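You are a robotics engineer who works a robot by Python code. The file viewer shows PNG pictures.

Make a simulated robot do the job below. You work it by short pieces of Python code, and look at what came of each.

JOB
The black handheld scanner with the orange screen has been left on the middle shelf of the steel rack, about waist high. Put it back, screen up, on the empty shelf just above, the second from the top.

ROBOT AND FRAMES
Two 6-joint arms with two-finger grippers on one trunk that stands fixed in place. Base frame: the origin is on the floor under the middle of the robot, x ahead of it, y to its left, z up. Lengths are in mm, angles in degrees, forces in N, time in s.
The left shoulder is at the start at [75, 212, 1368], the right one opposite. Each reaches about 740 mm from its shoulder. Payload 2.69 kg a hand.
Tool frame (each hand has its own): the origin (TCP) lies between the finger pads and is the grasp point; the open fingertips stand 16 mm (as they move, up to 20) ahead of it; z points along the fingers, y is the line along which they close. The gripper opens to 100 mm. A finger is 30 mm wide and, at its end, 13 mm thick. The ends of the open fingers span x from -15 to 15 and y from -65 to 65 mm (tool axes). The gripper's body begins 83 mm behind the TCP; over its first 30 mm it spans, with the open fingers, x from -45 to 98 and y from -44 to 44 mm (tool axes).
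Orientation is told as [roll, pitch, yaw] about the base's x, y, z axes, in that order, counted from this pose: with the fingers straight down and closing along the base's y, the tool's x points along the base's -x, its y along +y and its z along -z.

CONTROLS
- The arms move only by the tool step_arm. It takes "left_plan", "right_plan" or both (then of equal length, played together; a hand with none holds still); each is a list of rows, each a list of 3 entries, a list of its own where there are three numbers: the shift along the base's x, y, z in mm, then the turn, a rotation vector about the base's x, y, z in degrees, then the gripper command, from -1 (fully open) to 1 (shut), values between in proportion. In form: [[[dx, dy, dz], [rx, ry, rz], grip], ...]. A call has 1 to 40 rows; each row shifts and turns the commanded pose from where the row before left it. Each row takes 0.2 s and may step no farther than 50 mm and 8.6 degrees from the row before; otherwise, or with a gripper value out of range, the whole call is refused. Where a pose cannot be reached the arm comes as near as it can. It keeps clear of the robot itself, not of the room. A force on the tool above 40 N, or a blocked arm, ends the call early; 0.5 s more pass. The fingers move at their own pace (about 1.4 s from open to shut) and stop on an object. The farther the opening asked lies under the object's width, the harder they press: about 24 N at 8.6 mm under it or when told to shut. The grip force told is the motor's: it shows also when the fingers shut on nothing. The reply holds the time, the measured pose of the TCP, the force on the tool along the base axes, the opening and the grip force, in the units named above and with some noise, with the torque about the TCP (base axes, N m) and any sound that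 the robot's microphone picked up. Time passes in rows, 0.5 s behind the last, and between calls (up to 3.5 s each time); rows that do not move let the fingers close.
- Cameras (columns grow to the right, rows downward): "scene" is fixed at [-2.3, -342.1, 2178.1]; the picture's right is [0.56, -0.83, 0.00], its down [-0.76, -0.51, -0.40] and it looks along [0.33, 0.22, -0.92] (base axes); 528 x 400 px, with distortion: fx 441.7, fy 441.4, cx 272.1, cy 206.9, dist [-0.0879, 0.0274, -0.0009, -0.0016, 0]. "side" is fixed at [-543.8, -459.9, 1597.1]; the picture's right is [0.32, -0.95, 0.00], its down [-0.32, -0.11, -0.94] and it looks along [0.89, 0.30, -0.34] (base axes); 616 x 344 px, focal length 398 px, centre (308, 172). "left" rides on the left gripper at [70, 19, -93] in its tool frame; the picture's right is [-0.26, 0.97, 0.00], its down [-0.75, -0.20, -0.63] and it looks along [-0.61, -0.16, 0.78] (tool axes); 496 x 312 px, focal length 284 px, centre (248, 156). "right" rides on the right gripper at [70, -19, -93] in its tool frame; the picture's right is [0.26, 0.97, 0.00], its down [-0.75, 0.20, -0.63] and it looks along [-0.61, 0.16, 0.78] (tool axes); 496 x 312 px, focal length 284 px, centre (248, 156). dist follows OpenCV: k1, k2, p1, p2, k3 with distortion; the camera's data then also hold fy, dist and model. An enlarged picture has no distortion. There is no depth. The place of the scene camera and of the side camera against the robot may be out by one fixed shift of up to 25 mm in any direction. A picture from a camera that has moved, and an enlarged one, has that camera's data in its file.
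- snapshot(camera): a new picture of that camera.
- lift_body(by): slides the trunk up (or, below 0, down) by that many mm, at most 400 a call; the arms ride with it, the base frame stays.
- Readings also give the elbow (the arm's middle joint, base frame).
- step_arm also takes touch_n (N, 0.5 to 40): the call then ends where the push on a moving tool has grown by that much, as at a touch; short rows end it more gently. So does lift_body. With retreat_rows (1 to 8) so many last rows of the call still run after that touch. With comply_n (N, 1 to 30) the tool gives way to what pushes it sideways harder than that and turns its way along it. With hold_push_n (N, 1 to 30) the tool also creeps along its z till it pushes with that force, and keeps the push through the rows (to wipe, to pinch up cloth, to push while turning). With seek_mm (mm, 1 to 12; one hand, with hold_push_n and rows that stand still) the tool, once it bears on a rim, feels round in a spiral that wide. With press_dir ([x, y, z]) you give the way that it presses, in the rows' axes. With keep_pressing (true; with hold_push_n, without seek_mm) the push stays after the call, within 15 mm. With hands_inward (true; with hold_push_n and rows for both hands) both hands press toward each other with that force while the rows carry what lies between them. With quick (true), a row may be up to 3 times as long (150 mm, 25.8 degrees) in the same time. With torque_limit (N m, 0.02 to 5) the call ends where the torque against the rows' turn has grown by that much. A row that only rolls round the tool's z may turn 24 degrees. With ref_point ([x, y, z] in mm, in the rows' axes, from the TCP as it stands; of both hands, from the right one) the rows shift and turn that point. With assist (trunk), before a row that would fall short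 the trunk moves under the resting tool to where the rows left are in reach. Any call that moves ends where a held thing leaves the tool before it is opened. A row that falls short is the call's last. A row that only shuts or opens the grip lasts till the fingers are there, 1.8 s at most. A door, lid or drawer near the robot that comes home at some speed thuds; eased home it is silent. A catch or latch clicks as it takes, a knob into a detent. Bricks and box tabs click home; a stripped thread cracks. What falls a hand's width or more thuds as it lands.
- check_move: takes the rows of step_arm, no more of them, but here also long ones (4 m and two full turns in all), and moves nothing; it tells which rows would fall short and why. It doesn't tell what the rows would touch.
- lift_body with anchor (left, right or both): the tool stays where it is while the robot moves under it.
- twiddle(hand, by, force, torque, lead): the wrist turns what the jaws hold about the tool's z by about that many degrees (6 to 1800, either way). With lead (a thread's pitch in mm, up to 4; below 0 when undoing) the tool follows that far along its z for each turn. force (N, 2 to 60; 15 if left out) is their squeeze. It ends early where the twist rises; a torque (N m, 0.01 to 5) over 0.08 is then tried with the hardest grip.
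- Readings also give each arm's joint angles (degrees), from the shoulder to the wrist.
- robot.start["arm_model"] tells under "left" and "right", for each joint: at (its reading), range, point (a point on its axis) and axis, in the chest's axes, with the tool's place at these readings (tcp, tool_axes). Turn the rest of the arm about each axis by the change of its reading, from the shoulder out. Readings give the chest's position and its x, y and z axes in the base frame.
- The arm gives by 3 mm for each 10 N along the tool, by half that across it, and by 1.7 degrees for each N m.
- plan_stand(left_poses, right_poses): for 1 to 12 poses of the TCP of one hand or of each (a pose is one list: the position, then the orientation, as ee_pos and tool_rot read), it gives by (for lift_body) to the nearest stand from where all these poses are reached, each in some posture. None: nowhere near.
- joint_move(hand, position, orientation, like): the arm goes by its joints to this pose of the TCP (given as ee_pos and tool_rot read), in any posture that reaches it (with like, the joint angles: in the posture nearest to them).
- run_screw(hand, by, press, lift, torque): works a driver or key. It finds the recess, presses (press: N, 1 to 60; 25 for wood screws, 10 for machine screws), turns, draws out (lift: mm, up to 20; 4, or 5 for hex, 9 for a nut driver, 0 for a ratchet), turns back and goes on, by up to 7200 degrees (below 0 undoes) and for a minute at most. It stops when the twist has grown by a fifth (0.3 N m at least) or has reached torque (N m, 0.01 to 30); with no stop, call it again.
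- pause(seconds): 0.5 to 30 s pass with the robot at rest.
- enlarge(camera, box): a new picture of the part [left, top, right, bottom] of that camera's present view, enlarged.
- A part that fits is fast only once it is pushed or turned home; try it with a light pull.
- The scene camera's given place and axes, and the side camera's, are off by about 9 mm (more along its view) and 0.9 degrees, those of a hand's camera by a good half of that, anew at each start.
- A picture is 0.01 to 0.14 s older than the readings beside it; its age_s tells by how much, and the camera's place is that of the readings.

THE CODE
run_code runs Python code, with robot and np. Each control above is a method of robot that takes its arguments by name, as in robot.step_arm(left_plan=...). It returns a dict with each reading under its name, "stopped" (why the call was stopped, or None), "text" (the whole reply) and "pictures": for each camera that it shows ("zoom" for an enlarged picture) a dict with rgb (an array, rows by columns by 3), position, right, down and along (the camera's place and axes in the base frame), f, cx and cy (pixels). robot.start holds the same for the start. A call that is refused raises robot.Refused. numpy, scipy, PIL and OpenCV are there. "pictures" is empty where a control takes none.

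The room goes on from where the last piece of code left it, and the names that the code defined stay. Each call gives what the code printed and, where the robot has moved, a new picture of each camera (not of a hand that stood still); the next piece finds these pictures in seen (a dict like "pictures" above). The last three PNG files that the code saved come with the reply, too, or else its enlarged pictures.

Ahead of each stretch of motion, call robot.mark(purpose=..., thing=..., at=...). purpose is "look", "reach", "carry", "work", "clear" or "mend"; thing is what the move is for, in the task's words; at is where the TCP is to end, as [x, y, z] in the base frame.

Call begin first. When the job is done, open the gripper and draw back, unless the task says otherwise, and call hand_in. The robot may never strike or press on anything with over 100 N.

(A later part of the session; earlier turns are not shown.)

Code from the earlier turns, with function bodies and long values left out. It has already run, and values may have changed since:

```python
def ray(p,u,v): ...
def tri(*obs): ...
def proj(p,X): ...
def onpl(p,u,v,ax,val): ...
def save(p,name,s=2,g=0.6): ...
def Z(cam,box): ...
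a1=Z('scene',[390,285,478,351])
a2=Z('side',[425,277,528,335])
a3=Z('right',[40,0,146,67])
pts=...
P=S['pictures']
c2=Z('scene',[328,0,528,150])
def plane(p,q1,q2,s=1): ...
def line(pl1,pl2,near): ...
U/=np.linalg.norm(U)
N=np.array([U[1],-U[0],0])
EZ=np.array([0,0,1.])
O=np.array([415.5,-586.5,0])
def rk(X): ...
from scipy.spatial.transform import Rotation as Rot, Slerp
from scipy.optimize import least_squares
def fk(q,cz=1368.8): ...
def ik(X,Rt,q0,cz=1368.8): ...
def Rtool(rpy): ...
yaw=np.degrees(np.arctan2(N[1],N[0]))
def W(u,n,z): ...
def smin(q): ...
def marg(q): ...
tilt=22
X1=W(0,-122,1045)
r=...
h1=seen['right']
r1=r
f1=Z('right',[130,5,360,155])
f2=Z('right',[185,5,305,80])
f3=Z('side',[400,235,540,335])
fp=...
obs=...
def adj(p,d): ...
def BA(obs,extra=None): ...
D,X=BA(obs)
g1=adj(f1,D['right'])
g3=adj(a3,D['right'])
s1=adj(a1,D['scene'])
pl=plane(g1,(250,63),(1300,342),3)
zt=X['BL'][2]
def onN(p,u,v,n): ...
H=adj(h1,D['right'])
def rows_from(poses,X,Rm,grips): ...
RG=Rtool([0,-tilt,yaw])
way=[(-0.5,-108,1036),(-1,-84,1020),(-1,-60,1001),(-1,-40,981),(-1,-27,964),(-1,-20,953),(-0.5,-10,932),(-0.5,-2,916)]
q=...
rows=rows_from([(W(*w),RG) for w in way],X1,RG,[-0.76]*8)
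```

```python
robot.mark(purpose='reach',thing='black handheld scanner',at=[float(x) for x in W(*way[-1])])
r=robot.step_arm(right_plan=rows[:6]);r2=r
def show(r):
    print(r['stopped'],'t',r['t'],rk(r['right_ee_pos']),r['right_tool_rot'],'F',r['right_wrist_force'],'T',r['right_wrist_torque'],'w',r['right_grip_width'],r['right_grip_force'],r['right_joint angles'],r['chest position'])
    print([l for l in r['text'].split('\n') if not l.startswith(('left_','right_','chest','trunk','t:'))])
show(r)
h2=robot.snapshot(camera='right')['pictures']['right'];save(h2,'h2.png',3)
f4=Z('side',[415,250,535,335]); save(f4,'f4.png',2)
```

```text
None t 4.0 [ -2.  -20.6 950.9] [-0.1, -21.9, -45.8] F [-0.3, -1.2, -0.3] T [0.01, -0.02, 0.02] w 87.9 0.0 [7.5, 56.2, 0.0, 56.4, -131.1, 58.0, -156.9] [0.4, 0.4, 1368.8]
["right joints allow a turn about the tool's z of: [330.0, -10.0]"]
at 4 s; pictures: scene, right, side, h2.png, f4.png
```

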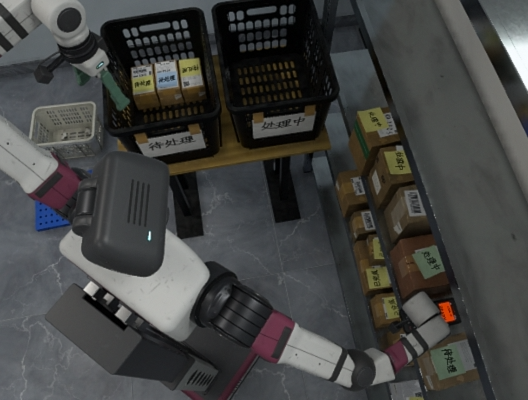

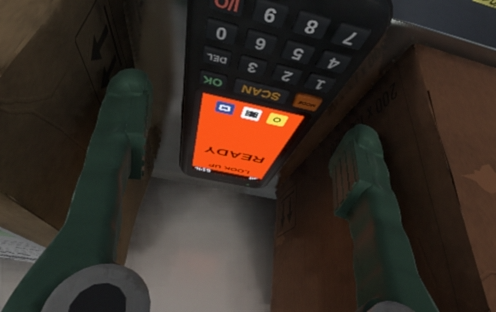

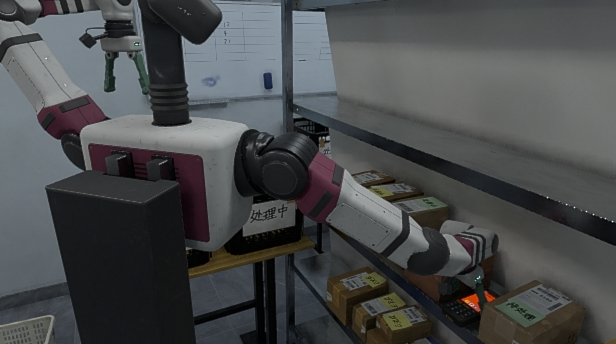

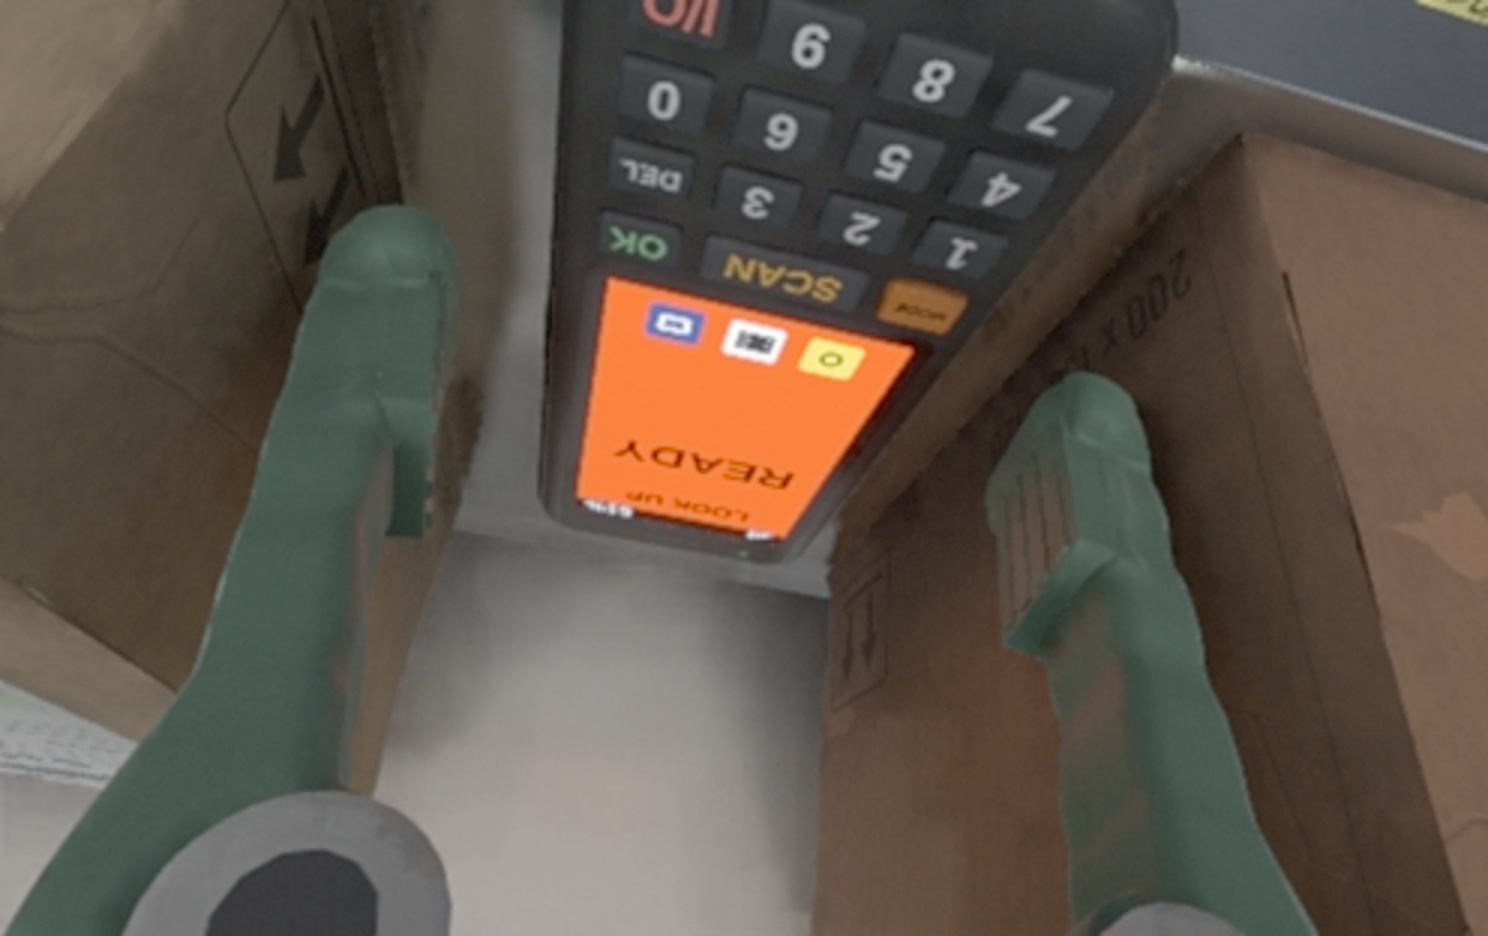

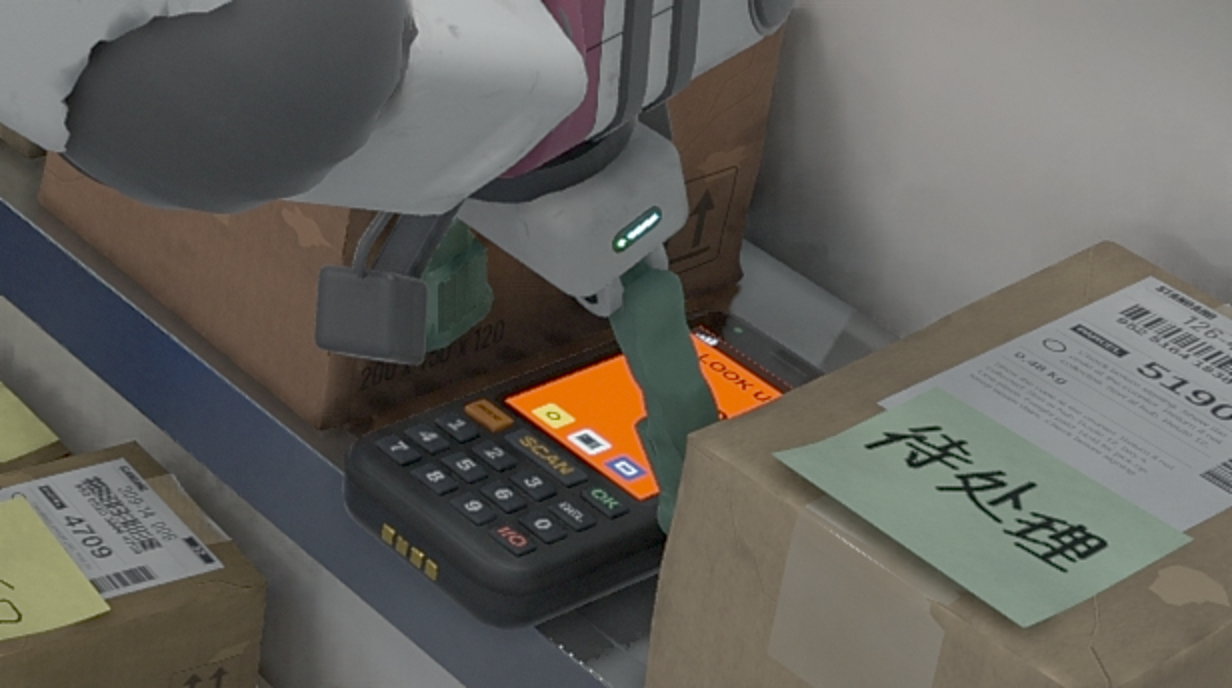

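```python
hp={'BL':(915,346),'BR':(608,276),'TL':(783,541),'TR':(577,497),'led':(743,553),'8':(934,81),'1':(961,253),'boxLb':(1243,135)}
obs2=obs+[(k,'right',h2,v[0]/3,v[1]/3) for k,v in hp.items()]
D,X=BA(obs2)
H2=adj(h2,D['right']);g1=adj(f1,D['right']);g3=adj(a3,D['right']);s1=adj(a1,D['scene']);s2=adj(a2,D['side'])
for z in (888,892,896):
    print(z,rk(onpl(H2,1185/3,62/3,2,z)),rk(onpl(g1,1050/3,275/3,2,z)),rk(onpl(g3,868/2,296/2,2,z)),rk(onpl(s1,243/2,580/2,2,z)),rk(onpl(s2,485/2,603/2,2,z)),'wall',rk(onpl(H2,460/3,533/3,2,z)),rk(onpl(H2,825/3,597/3,2,z)))
zt=X['BL'][2]
for q in [(303,205),(368,155),(568,503),(633,460)]: print('btn',rk(onpl(g3,q[0]/2,q[1]/2,2,zt-11)))
print('far',rk(onpl(g3,110,255,2,zt-3)))
# finger symmetry check in tool frame
Rt=Rtool(r2['right_tool_rot']);Xt=np.array(r2['right_ee_pos'])
def tl(p,u,v,x):
    o,d=ray(p,u,v);o=Rt.T@(o-Xt);d=Rt.T@d;return (o+d*(x-o[0])/d[0]).round(1)
print([tl(H2,u/3,v/3,x) for u,v,x in[(1075,540,10),(1006,640,-10),(436,400,10),(428,537,-10)]])
```

```text
cost 9.898803004729647 {'scene': array([-2.3, -1.1, -6.2, -0.2, -0.2, -0.2]), 'side': array([-2. ,  2.1,  8.1,  0.1,  0.1, -0.1]), 'right': array([-3.2,  2.3,  1.8,  0.2, -0.3, -0.2])}
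1 [ 21.  -30.1 918.9] [1.5 1.9 2.9]
8 [  5.1 -55.2 918.6] [1.4 1.8 2.9]
BL [ 24.8  -4.4 917. ] [1.5 1.9 2.8]
BR [-29.8  -4.  917.2] [1.5 1.9 2.8]
IO [-26.3 -54.9 918.6] [1.4 1.8 2.9]
TL [ 25.4  79.9 917.2] [1.7 2.  2.9]
TR [-29.2  80.2 917.2] [1.8 2.  2.9]
boxLb [ 62.3 -45.6 894. ] [1.4 1.9 3. ]
led [ 18.1  95.6 917.1] [1.9 2.  3. ]
pinL [  6.3 -71.  900.8] [1.4 1.8 3. ]
pinR [-12.1 -70.7 900.8] [1.4 1.8 2.9]
888 [ 49.2 -50.2 888. ] [ 40.4 -50.4 888. ] [ 37.1 -50.3 888. ] [-40.9 -50.  888. ] [-36.  -48.1 888. ] wall [-71.3 189.4 888. ] [ 69.7 184.5 888. ]
892 [ 46.9 -52.3 892. ] [ 39.3 -53.4 892. ] [ 36.9 -52.2 892. ] [-41.2 -51.3 892. ] [-39.1 -52.1 892. ] wall [-69.8 179.6 892. ] [ 66.7 175.  892. ]
896 [ 44.6 -54.5 896. ] [ 38.2 -56.5 896. ] [ 36.7 -54.  896. ] [-41.5 -52.6 896. ] [-42.3 -56.2 896. ] wall [-68.3 169.8 896. ] [ 63.7 165.3 896. ]
btn [-41.   39.3 906. ]
btn [-41.   17.8 906. ]
btn [ 36.3  38.9 906. ]
btn [ 36.6  17.2 906. ]
far [ -3.8 108.3 914. ]
[array([ 10. ,  32. , -22.5]), array([-10. ,  33.4, -20.8]), array([ 10. , -40.2, -21.5]), array([-10. , -40.4, -21.6])]
at 4 s; pictures: none, as the robot has not moved
```

```python
k1=Z('right',[290,130,440,225]); save(k1,'k1.png')
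k2=Z('right',[60,95,210,190]); save(k2,'k2.png')
```

```text
at 4 s; pictures: k1.png, k2.png
```

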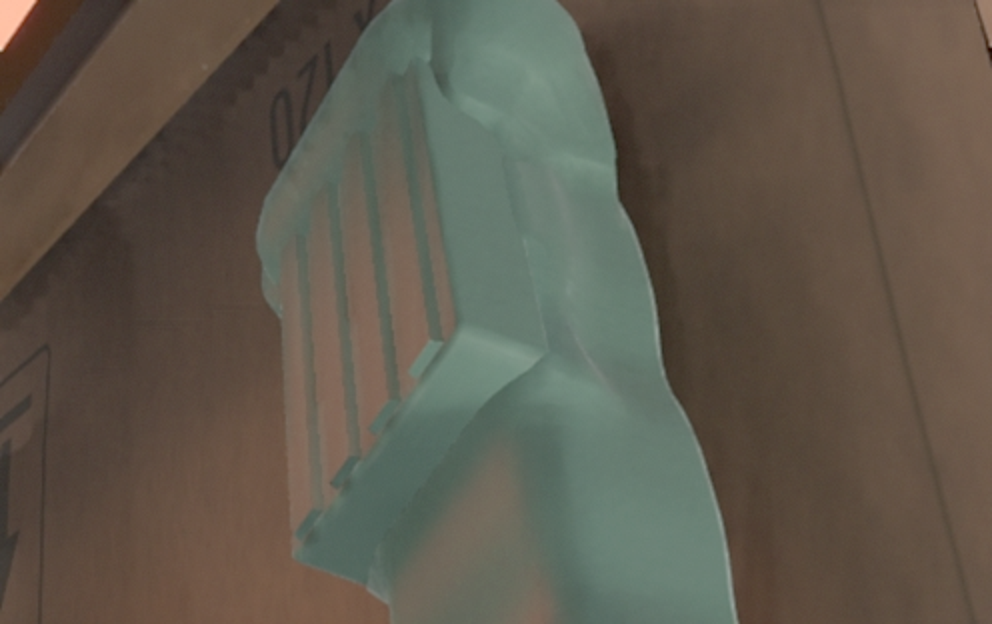

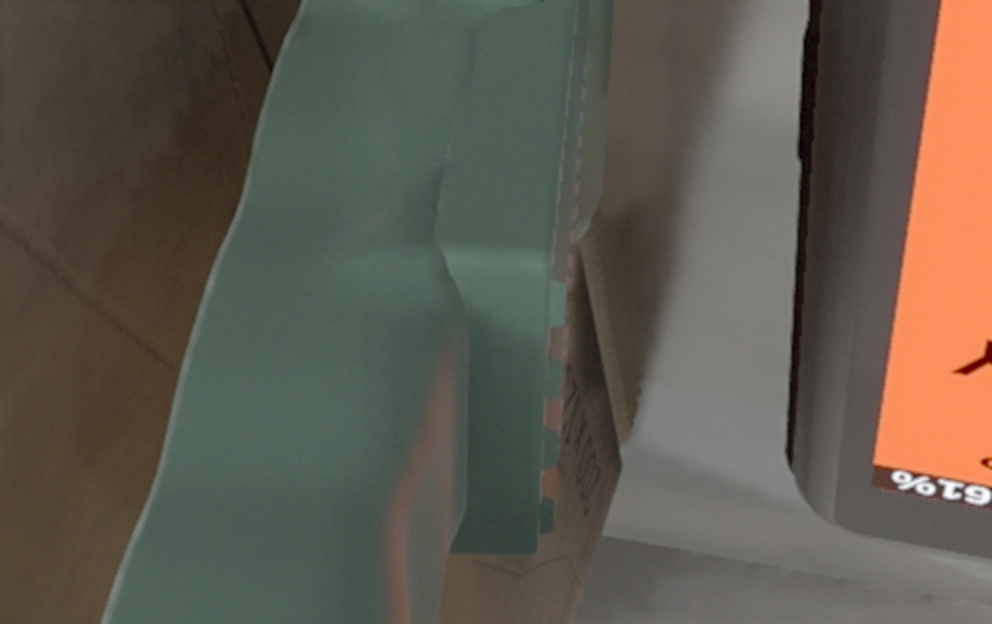

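```python
def tlx(p,u,v,x):
    o,d=ray(p,u,v);o=Rt.T@(o-Xt);d=Rt.T@d;return (o+d*(x-o[0])/d[0])
def corners(d,w=9.5):
    A,B=adj(k1,d),adj(k2,d)
    return np.array([tlx(A,460/2,327/2,w),tlx(A,295/2,560/2,-w),tlx(B,550/2,258/2,w),tlx(B,536/2,553/2,-w)])
print(corners(np.zeros(6)).round(1))
def extra(D,X):
    c=corners(D['right']);return [c[:,1].mean()/0.3,(c[:2,2].mean()-c[2:,2].mean())/0.4]
D,X=BA(obs2,extra);print(corners(D['right']).round(1))
H2=adj(h2,D['right']);g1=adj(f1,D['right']);g3=adj(a3,D['right']);s1=adj(a1,D['scene']);s2=adj(a2,D['side'])
for z in (888,892,896):
    print(z,rk(onpl(H2,1185/3,62/3,2,z)),rk(onpl(g1,1050/3,275/3,2,z)),rk(onpl(g3,868/2,296/2,2,z)),rk(onpl(s1,243/2,580/2,2,z)),rk(onpl(s2,485/2,603/2,2,z)))
```

```text
[[  9.5  39.4 -17.5]
 [ -9.5  37.9 -19.5]
 [  9.5 -39.  -17.1]
 [ -9.5 -38.6 -19. ]]
cost 12.282074467761394 {'scene': array([-4.7, -2.9, -8.7, -0.1, -0.2, -0.4]), 'side': array([-3.7, -0.5,  9.6,  0.1,  0. , -0.2]), 'right': array([ 0.5,  4.2,  0.4,  0.1, -0.3, -0.4])}
1 [ 24.6 -31.3 921.2] [1.1 0.9 2.6]
8 [  8.7 -56.4 921. ] [1.  0.9 2.6]
BL [ 28.5  -5.5 919.3] [1.  1.  2.5]
BR [-26.1  -4.9 919.5] [1.  1.  2.5]
IO [-22.8 -56.  921.1] [1.  1.  2.6]
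TL [ 29.4  78.9 919.5] [1.1 1.1 2.6]
TR [-25.3  79.3 919.6] [1.1 1.2 2.5]
boxLb [ 65.8 -46.9 896.2] [1.1 0.9 2.7]
led [ 22.1  94.7 919.4] [1.2 1.2 2.6]
pinL [  9.8 -72.1 903.3] [1.1 1.  2.7]
pinR [ -8.6 -71.8 903.3] [1.  1.  2.6]
[[  9.5  37.1 -23.4]
 [ -9.5  36.5 -24.4]
 [  9.5 -37.1 -23.8]
 [ -9.5 -36.9 -24.6]]
888 [ 53.9 -50.3 888. ] [ 44.6 -49.6 888. ] [ 40.8 -50.3 888. ] [-37.2 -50.2 888. ] [-30.5 -46.6 888. ]
892 [ 51.6 -52.4 892. ] [ 43.5 -52.7 892. ] [ 40.6 -52.3 892. ] [-37.4 -51.6 892. ] [-33.7 -50.7 892. ]
896 [ 49.2 -54.5 896. ] [ 42.4 -55.8 896. ] [ 40.4 -54.2 896. ] [-37.7 -52.8 896. ] [-36.8 -54.8 896. ]
at 4 s; pictures: none, as the robot has not moved
```

```python
def V(u,n,z): return [float(a) for a in (u*U+n*N+z*EZ)]
Z3=[0,0,0]
robot.mark(purpose='reach',thing='black handheld scanner',at=[float(x) for x in W(1,0.5,916)])
r=robot.step_arm(right_plan=[[V(2.5,8,-11),Z3,-0.76],[V(0.5,8,-12),Z3,-0.76],[V(0,5,-12),Z3,-0.76]],touch_n=4);show(r);r3=r
h3=robot.snapshot(camera='right')['pictures']['right'];save(h3,'h3.png',3)
f5=Z('side',[425,265,528,335]); save(f5,'f5.png',2)
```

```text
None t 6.0 [  1.8   2.3 917.5] [0.0, -22.0, -45.8] F [0.1, -0.5, -0.2] T [-0.01, -0.02, 0.0] w 87.9 0.1 [16.7, 50.8, 0.0, 36.2, -131.7, 49.6, -168.8] [0.5, 0.4, 1368.8]
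["right joints allow a turn about the tool's z of: [340.0, 0.0]"]
at 6 s; pictures: scene, right, side, h3.png, f5.png
```

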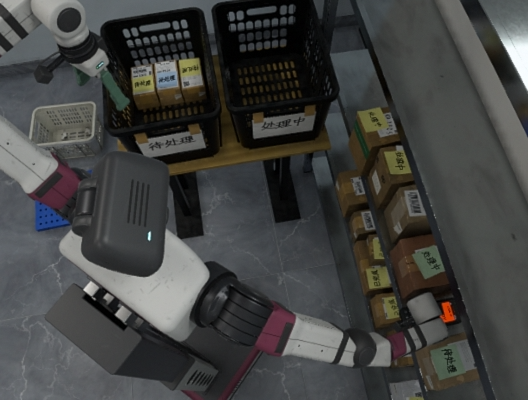

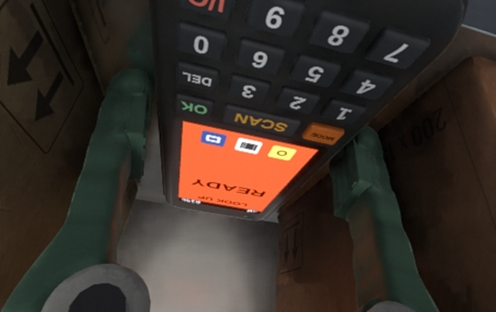

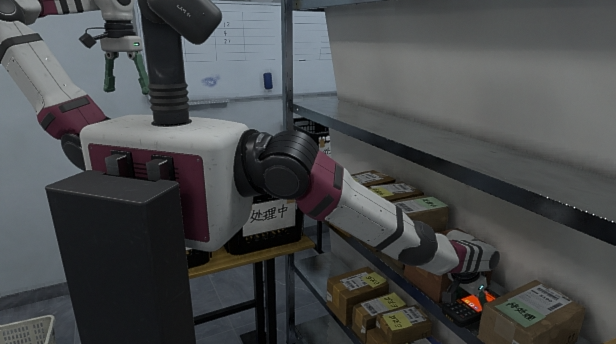

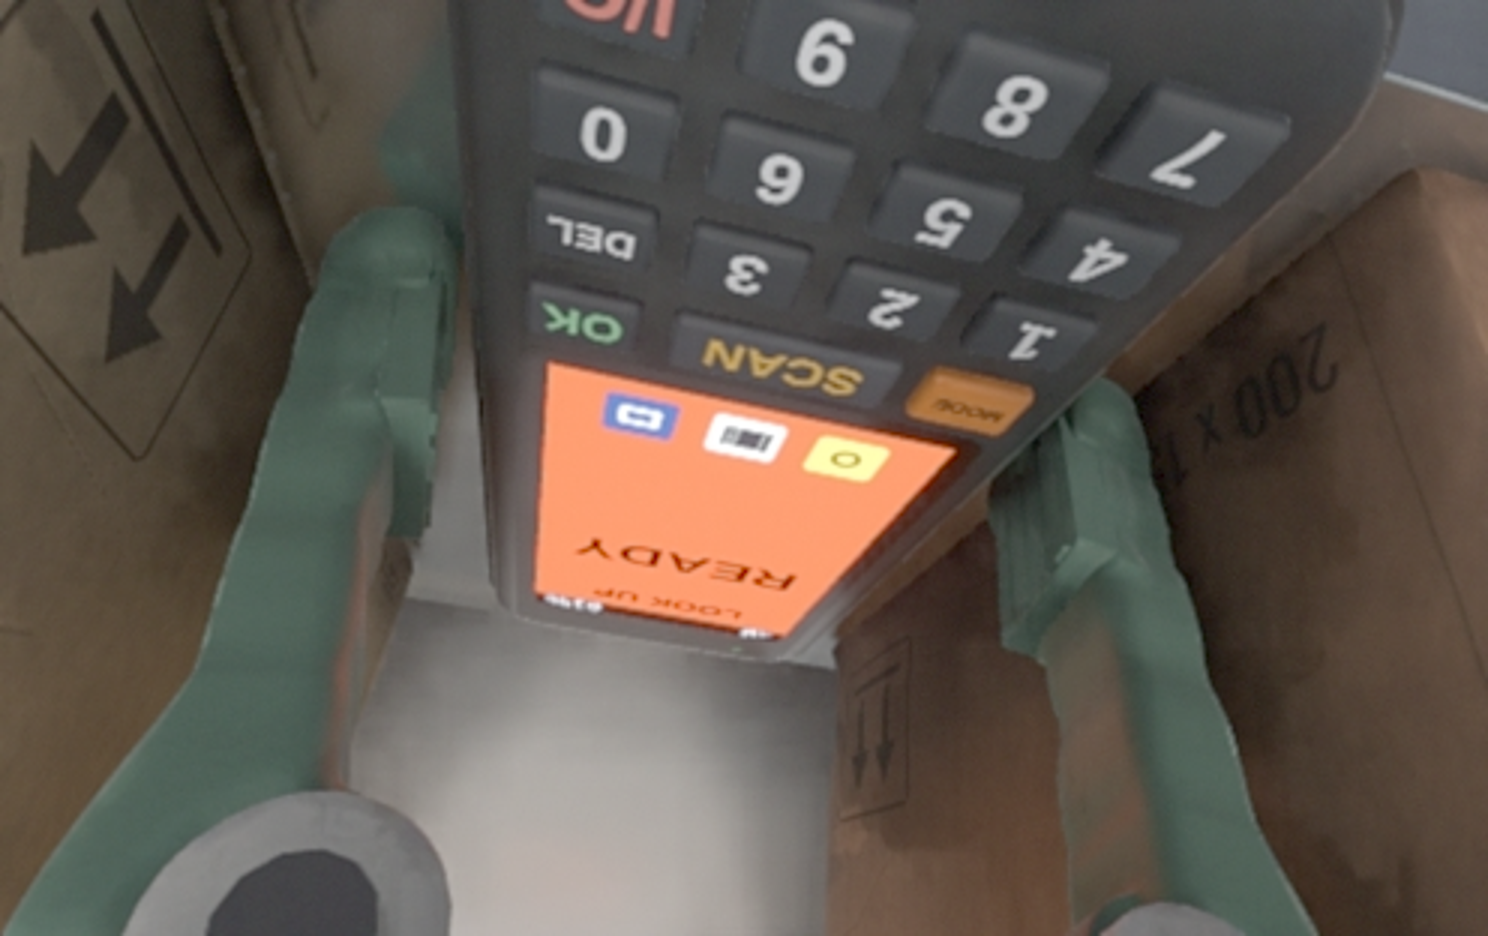

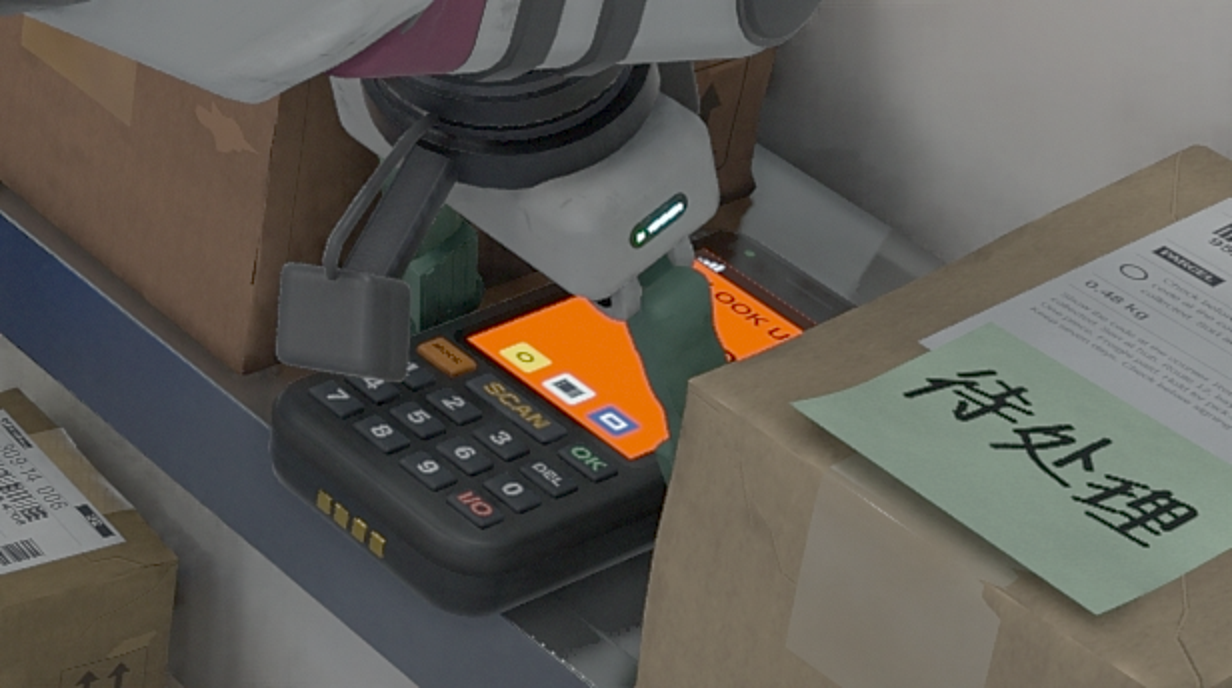

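```python
robot.mark(purpose='reach',thing='black handheld scanner',at=[float(x) for x in W(1.5,1.5,914)])
r=robot.step_arm(right_plan=[[V(0,-0.5,-3),Z3,-0.76],[Z3,Z3,1],[Z3,Z3,1]]);show(r);r4=r
h4=robot.snapshot(camera='right')['pictures']['right'];save(h4,'h4.png',3)
```

```text
None t 7.6 [  3.1   1.7 915.7] [0.0, -22.1, -45.7] F [0.6, 0.1, 1.6] T [0.01, -0.01, -0.01] w 78.2 24.2 [17.0, 50.5, 0.0, 35.4, -131.8, 49.0, -169.3] [-0.0, 1.0, 1368.8]
["right joints allow a turn about the tool's z of: [340.0, 0.0]", 'heard: click, click']
at 8 s; pictures: scene, right, side, h4.png
```

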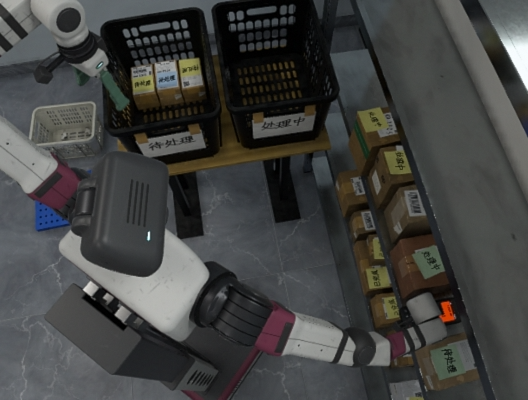

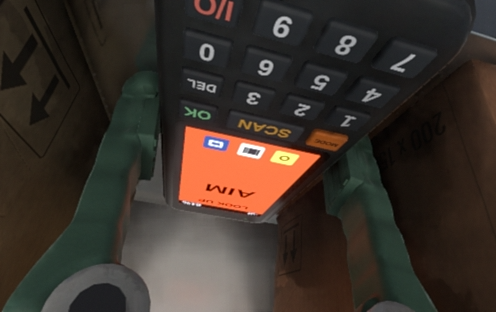

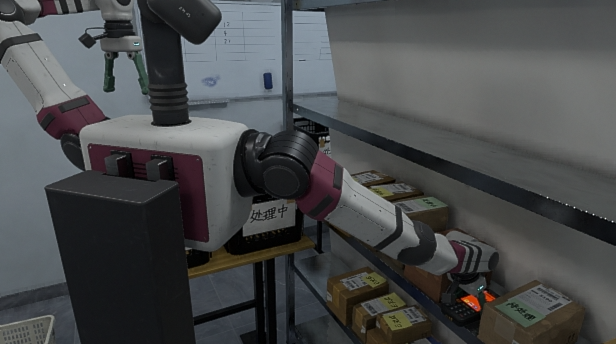

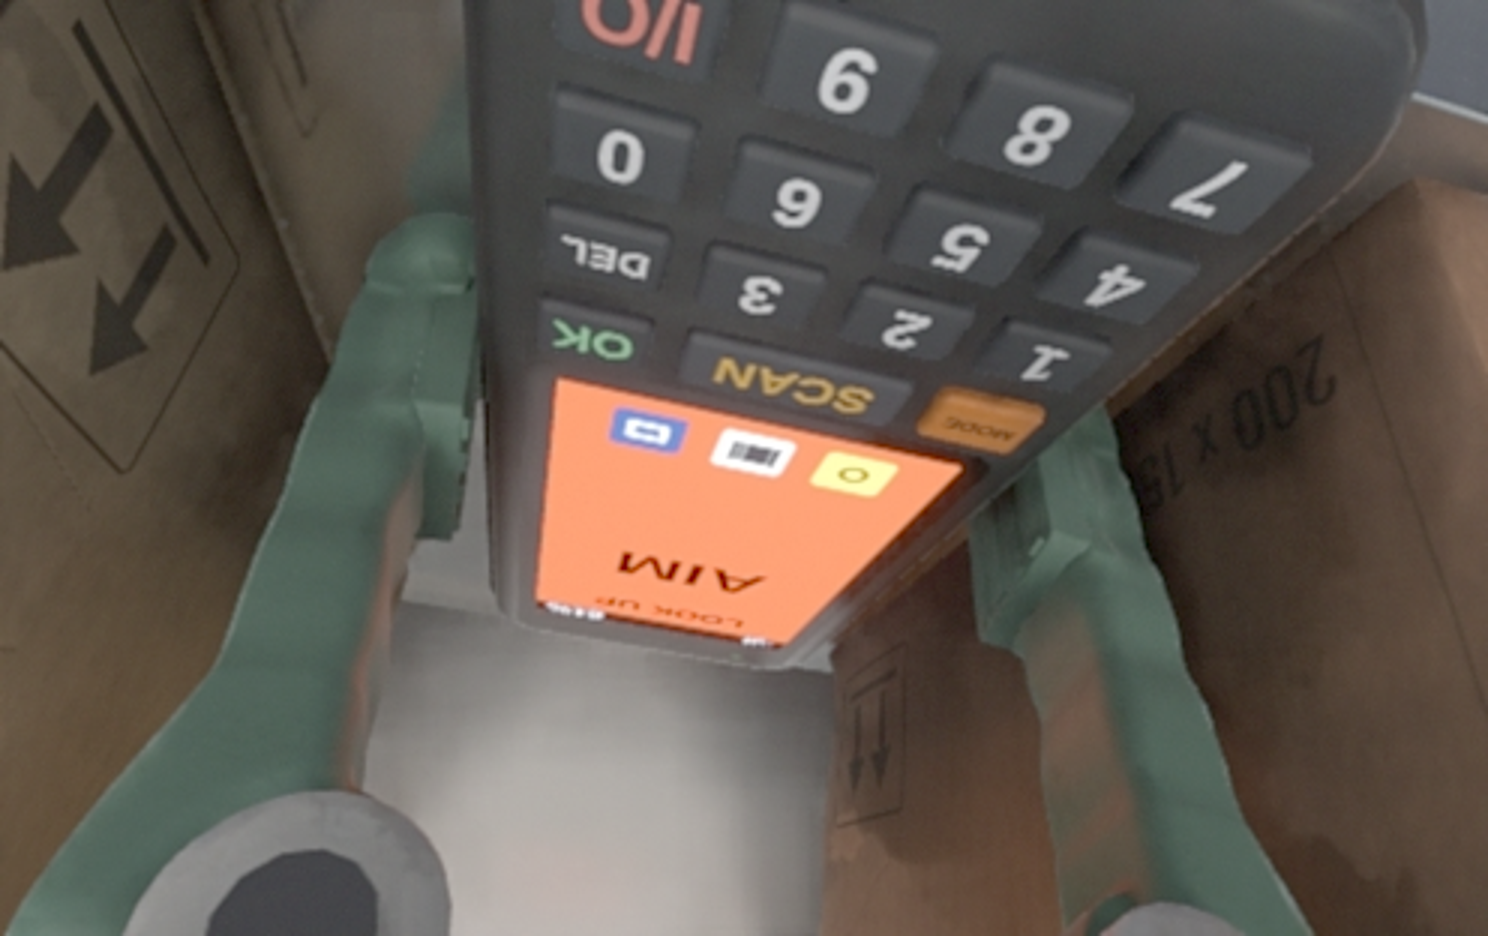

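```python
robot.mark(purpose='mend',thing='black handheld scanner',at=[float(x) for x in W(2,-12.5,915)])
r=robot.step_arm(right_plan=[[Z3,Z3,-0.76],[V(0,-7,0.3),Z3,-0.76],[V(0,-7,0.2),Z3,-0.76]]);show(r);r5=r
h5=robot.snapshot(camera='right')['pictures']['right'];save(h5,'h5.png',3)
k3=Z('right',[90,55,250,215]); save(k3,'k3.png',2,0.45)
```

```text
None t 9.1 [  2.  -13.4 916. ] [0.0, -22.2, -45.7] F [0.0, 0.4, 0.3] T [0.04, 0.02, -0.04] w 87.9 0.1 [12.1, 51.0, 0.0, 44.2, -133.2, 51.3, -163.5] [-0.1, 0.5, 1368.8]
["right joints allow a turn about the tool's z of: [330.0, 0.0]"]
at 9 s; pictures: scene, right, side, h5.png, k3.png
```

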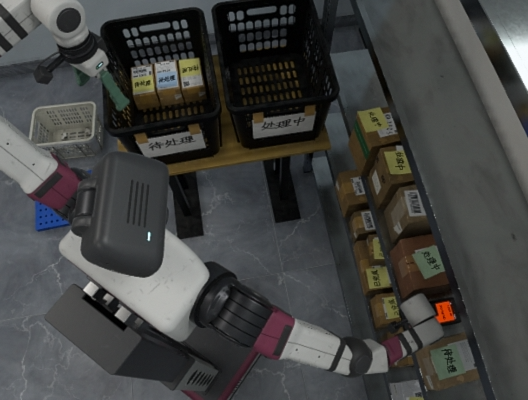

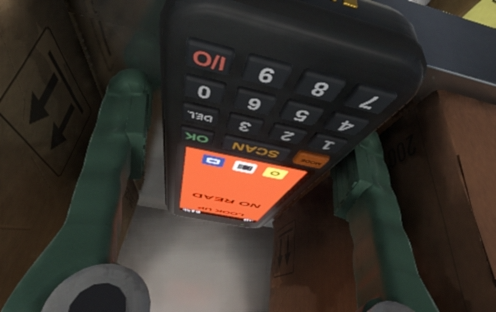

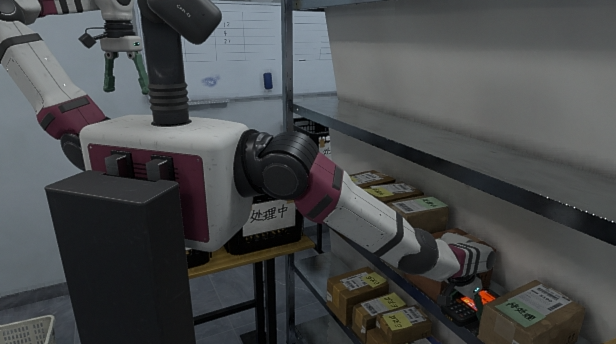

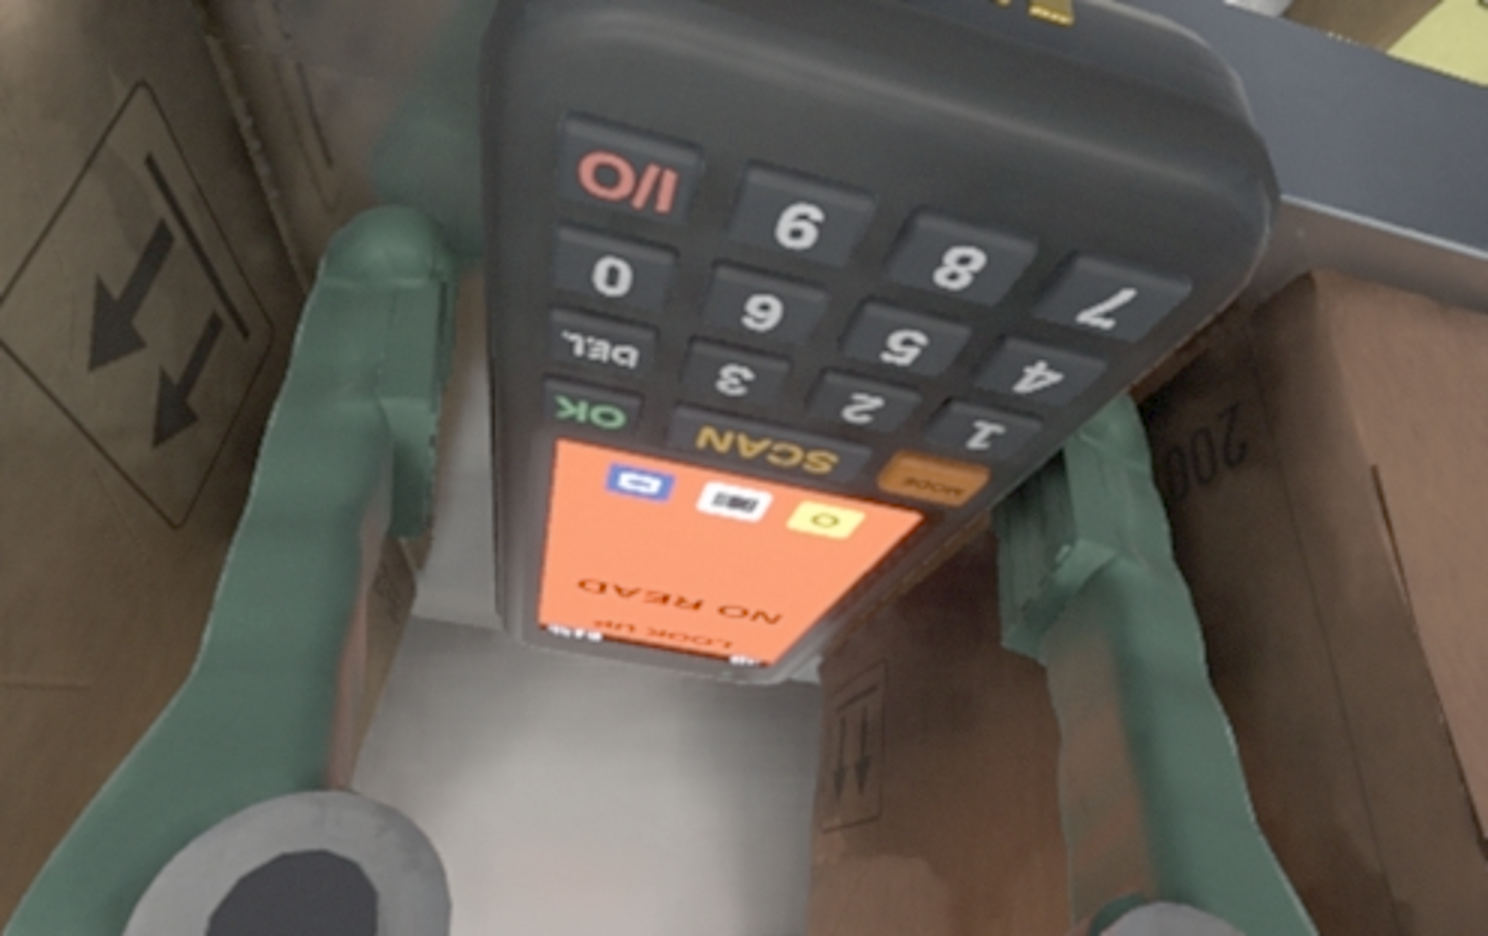

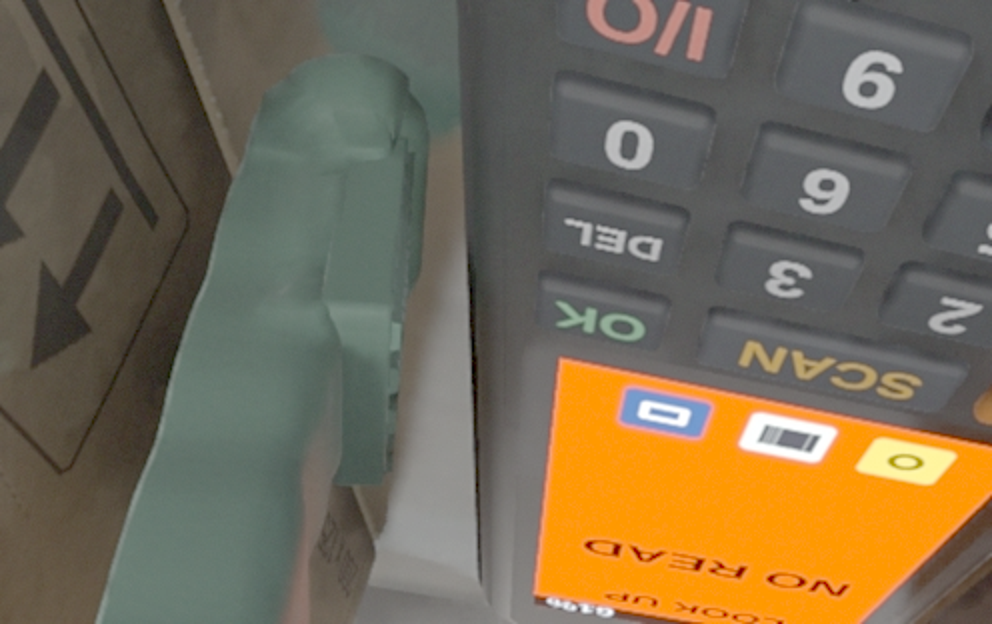

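```python
K2=adj(k2,D['right'])
t=tri((K2,805/2,30/2),(g3,368/2,155/2),(g1,442/3,525/3));print('btn start',rk(t[0]),t[1])
t=tri((K2,799/2,158/2),(g3,303/2,205/2),(g1,431/3,618/3));print('btn end',rk(t[0]),t[1])
for z in (900,904,908): print(z,rk(onpl(g3,368/2,155/2,2,z)),rk(onpl(g3,633/2,460/2,2,z)),rk(onpl(s1,435/2,208/2,2,z)))
Rt5=Rtool(r5['right_tool_rot']);print('tip corner',rk(np.array(r5['right_ee_pos'])+Rt5@[-15,40,19]), 'was',rk(np.array(r4['right_ee_pos'])+Rt5@[-15,40,19]))
```

```text
btn start [-37.8  17.2 907.6] [1.4, 0.5, 1.5]
btn end [-37.6  38.4 908.5] [0.5, 0.3, 0.3]
900 [-37.9  22.  900. ] [ 40.8  21.  900. ] [ 42.3  21.3 900. ]
904 [-37.7  19.6 904. ] [ 40.6  18.6 904. ] [ 41.8  19.8 904. ]
908 [-37.3  17.2 908. ] [ 40.4  16.3 908. ] [ 41.2  18.3 908. ]
tip corner [ 42.    7.7 904.1] was [ 43.1  22.7 903.8]
at 9 s; pictures: none, as the robot has not moved
```

```python
r=robot.step_arm(right_plan=[[Z3,Z3,1]]);show(r);r6=r
h6=robot.snapshot(camera='right')['pictures']['right'];save(h6,'h6.png',3)
SC=adj(P['scene'],D['scene']);SD=adj(P['side'],D['side']);RR=adj(P['right'],D['right'])
for p,qs in ((SC,[(1268,555),(1380,870),(1478,1180)]),(SD,[(1100,394),(1640,593),(1840,664)]),(RR,[(65,412),(205,518),(700,897)])):
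    print([onN(p,u/3,v/3,-52) for u,v in qs])
print('beam bottom',onN(SD,1840/3,735/3,-52),onN(RR,5/3,260/3,-52))
C2=adj(c2,D['scene']);print('top beam',onN(C2,1050/2,745/2,-52),onN(C2,1050/2,520/2,-52))
for z in (1290,1300): print('back',rk(onpl(C2,910/2,795/2,2,z)),rk(onpl(SC,1580/3,620/3,2,z)),rk(onpl(SD,1840/3,515/3,2,z)))
m1=Z('side',[400,90,616,250]); save(m1,'m1.png',2)
m2=Z('scene',[368,150,528,400]); save(m2,'m2.png',2)
```

```text
None t 10.5 [  1.5 -13.5 916.2] [0.0, -22.1, -45.7] F [-0.8, -0.6, 0.9] T [-0.02, -0.02, 0.0] w 78.4 22.9 [12.1, 51.1, 0.0, 44.2, -133.0, 51.3, -163.6] [0.2, 0.6, 1368.8]
["right joints allow a turn about the tool's z of: [330.0, 0.0]"]
[array([ 254.6,  -52. , 1280.3]), array([   1.9,  -52. , 1291.8]), array([-204.6,  -52. , 1290.5])]
[array([ 443.9,  -52. , 1290.4]), array([-162.5,  -52. , 1297.1]), array([-277.8,  -52. , 1299.9])]
[array([  45. ,  -52. , 1289.6]), array([ 107.6,  -52. , 1288.5]), array([ 508.3,  -52. , 1284.3])]
beam bottom [-287.3  -52.  1260.7] [  -5.   -52.  1252.2]
top beam [ 132.   -52.  1663.6] [ 181.3  -52.  1699.8]
back [ 303.1  171.2 1290. ] [ 156.8  167.4 1290. ] [-119.5  246.1 1290. ]
back [ 298.3  164.  1300. ] [ 153.7  160.3 1300. ] [-134.9  213.  1300. ]
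at 11 s; pictures: scene, right, side, h6.png, m1.png, m2.png
```

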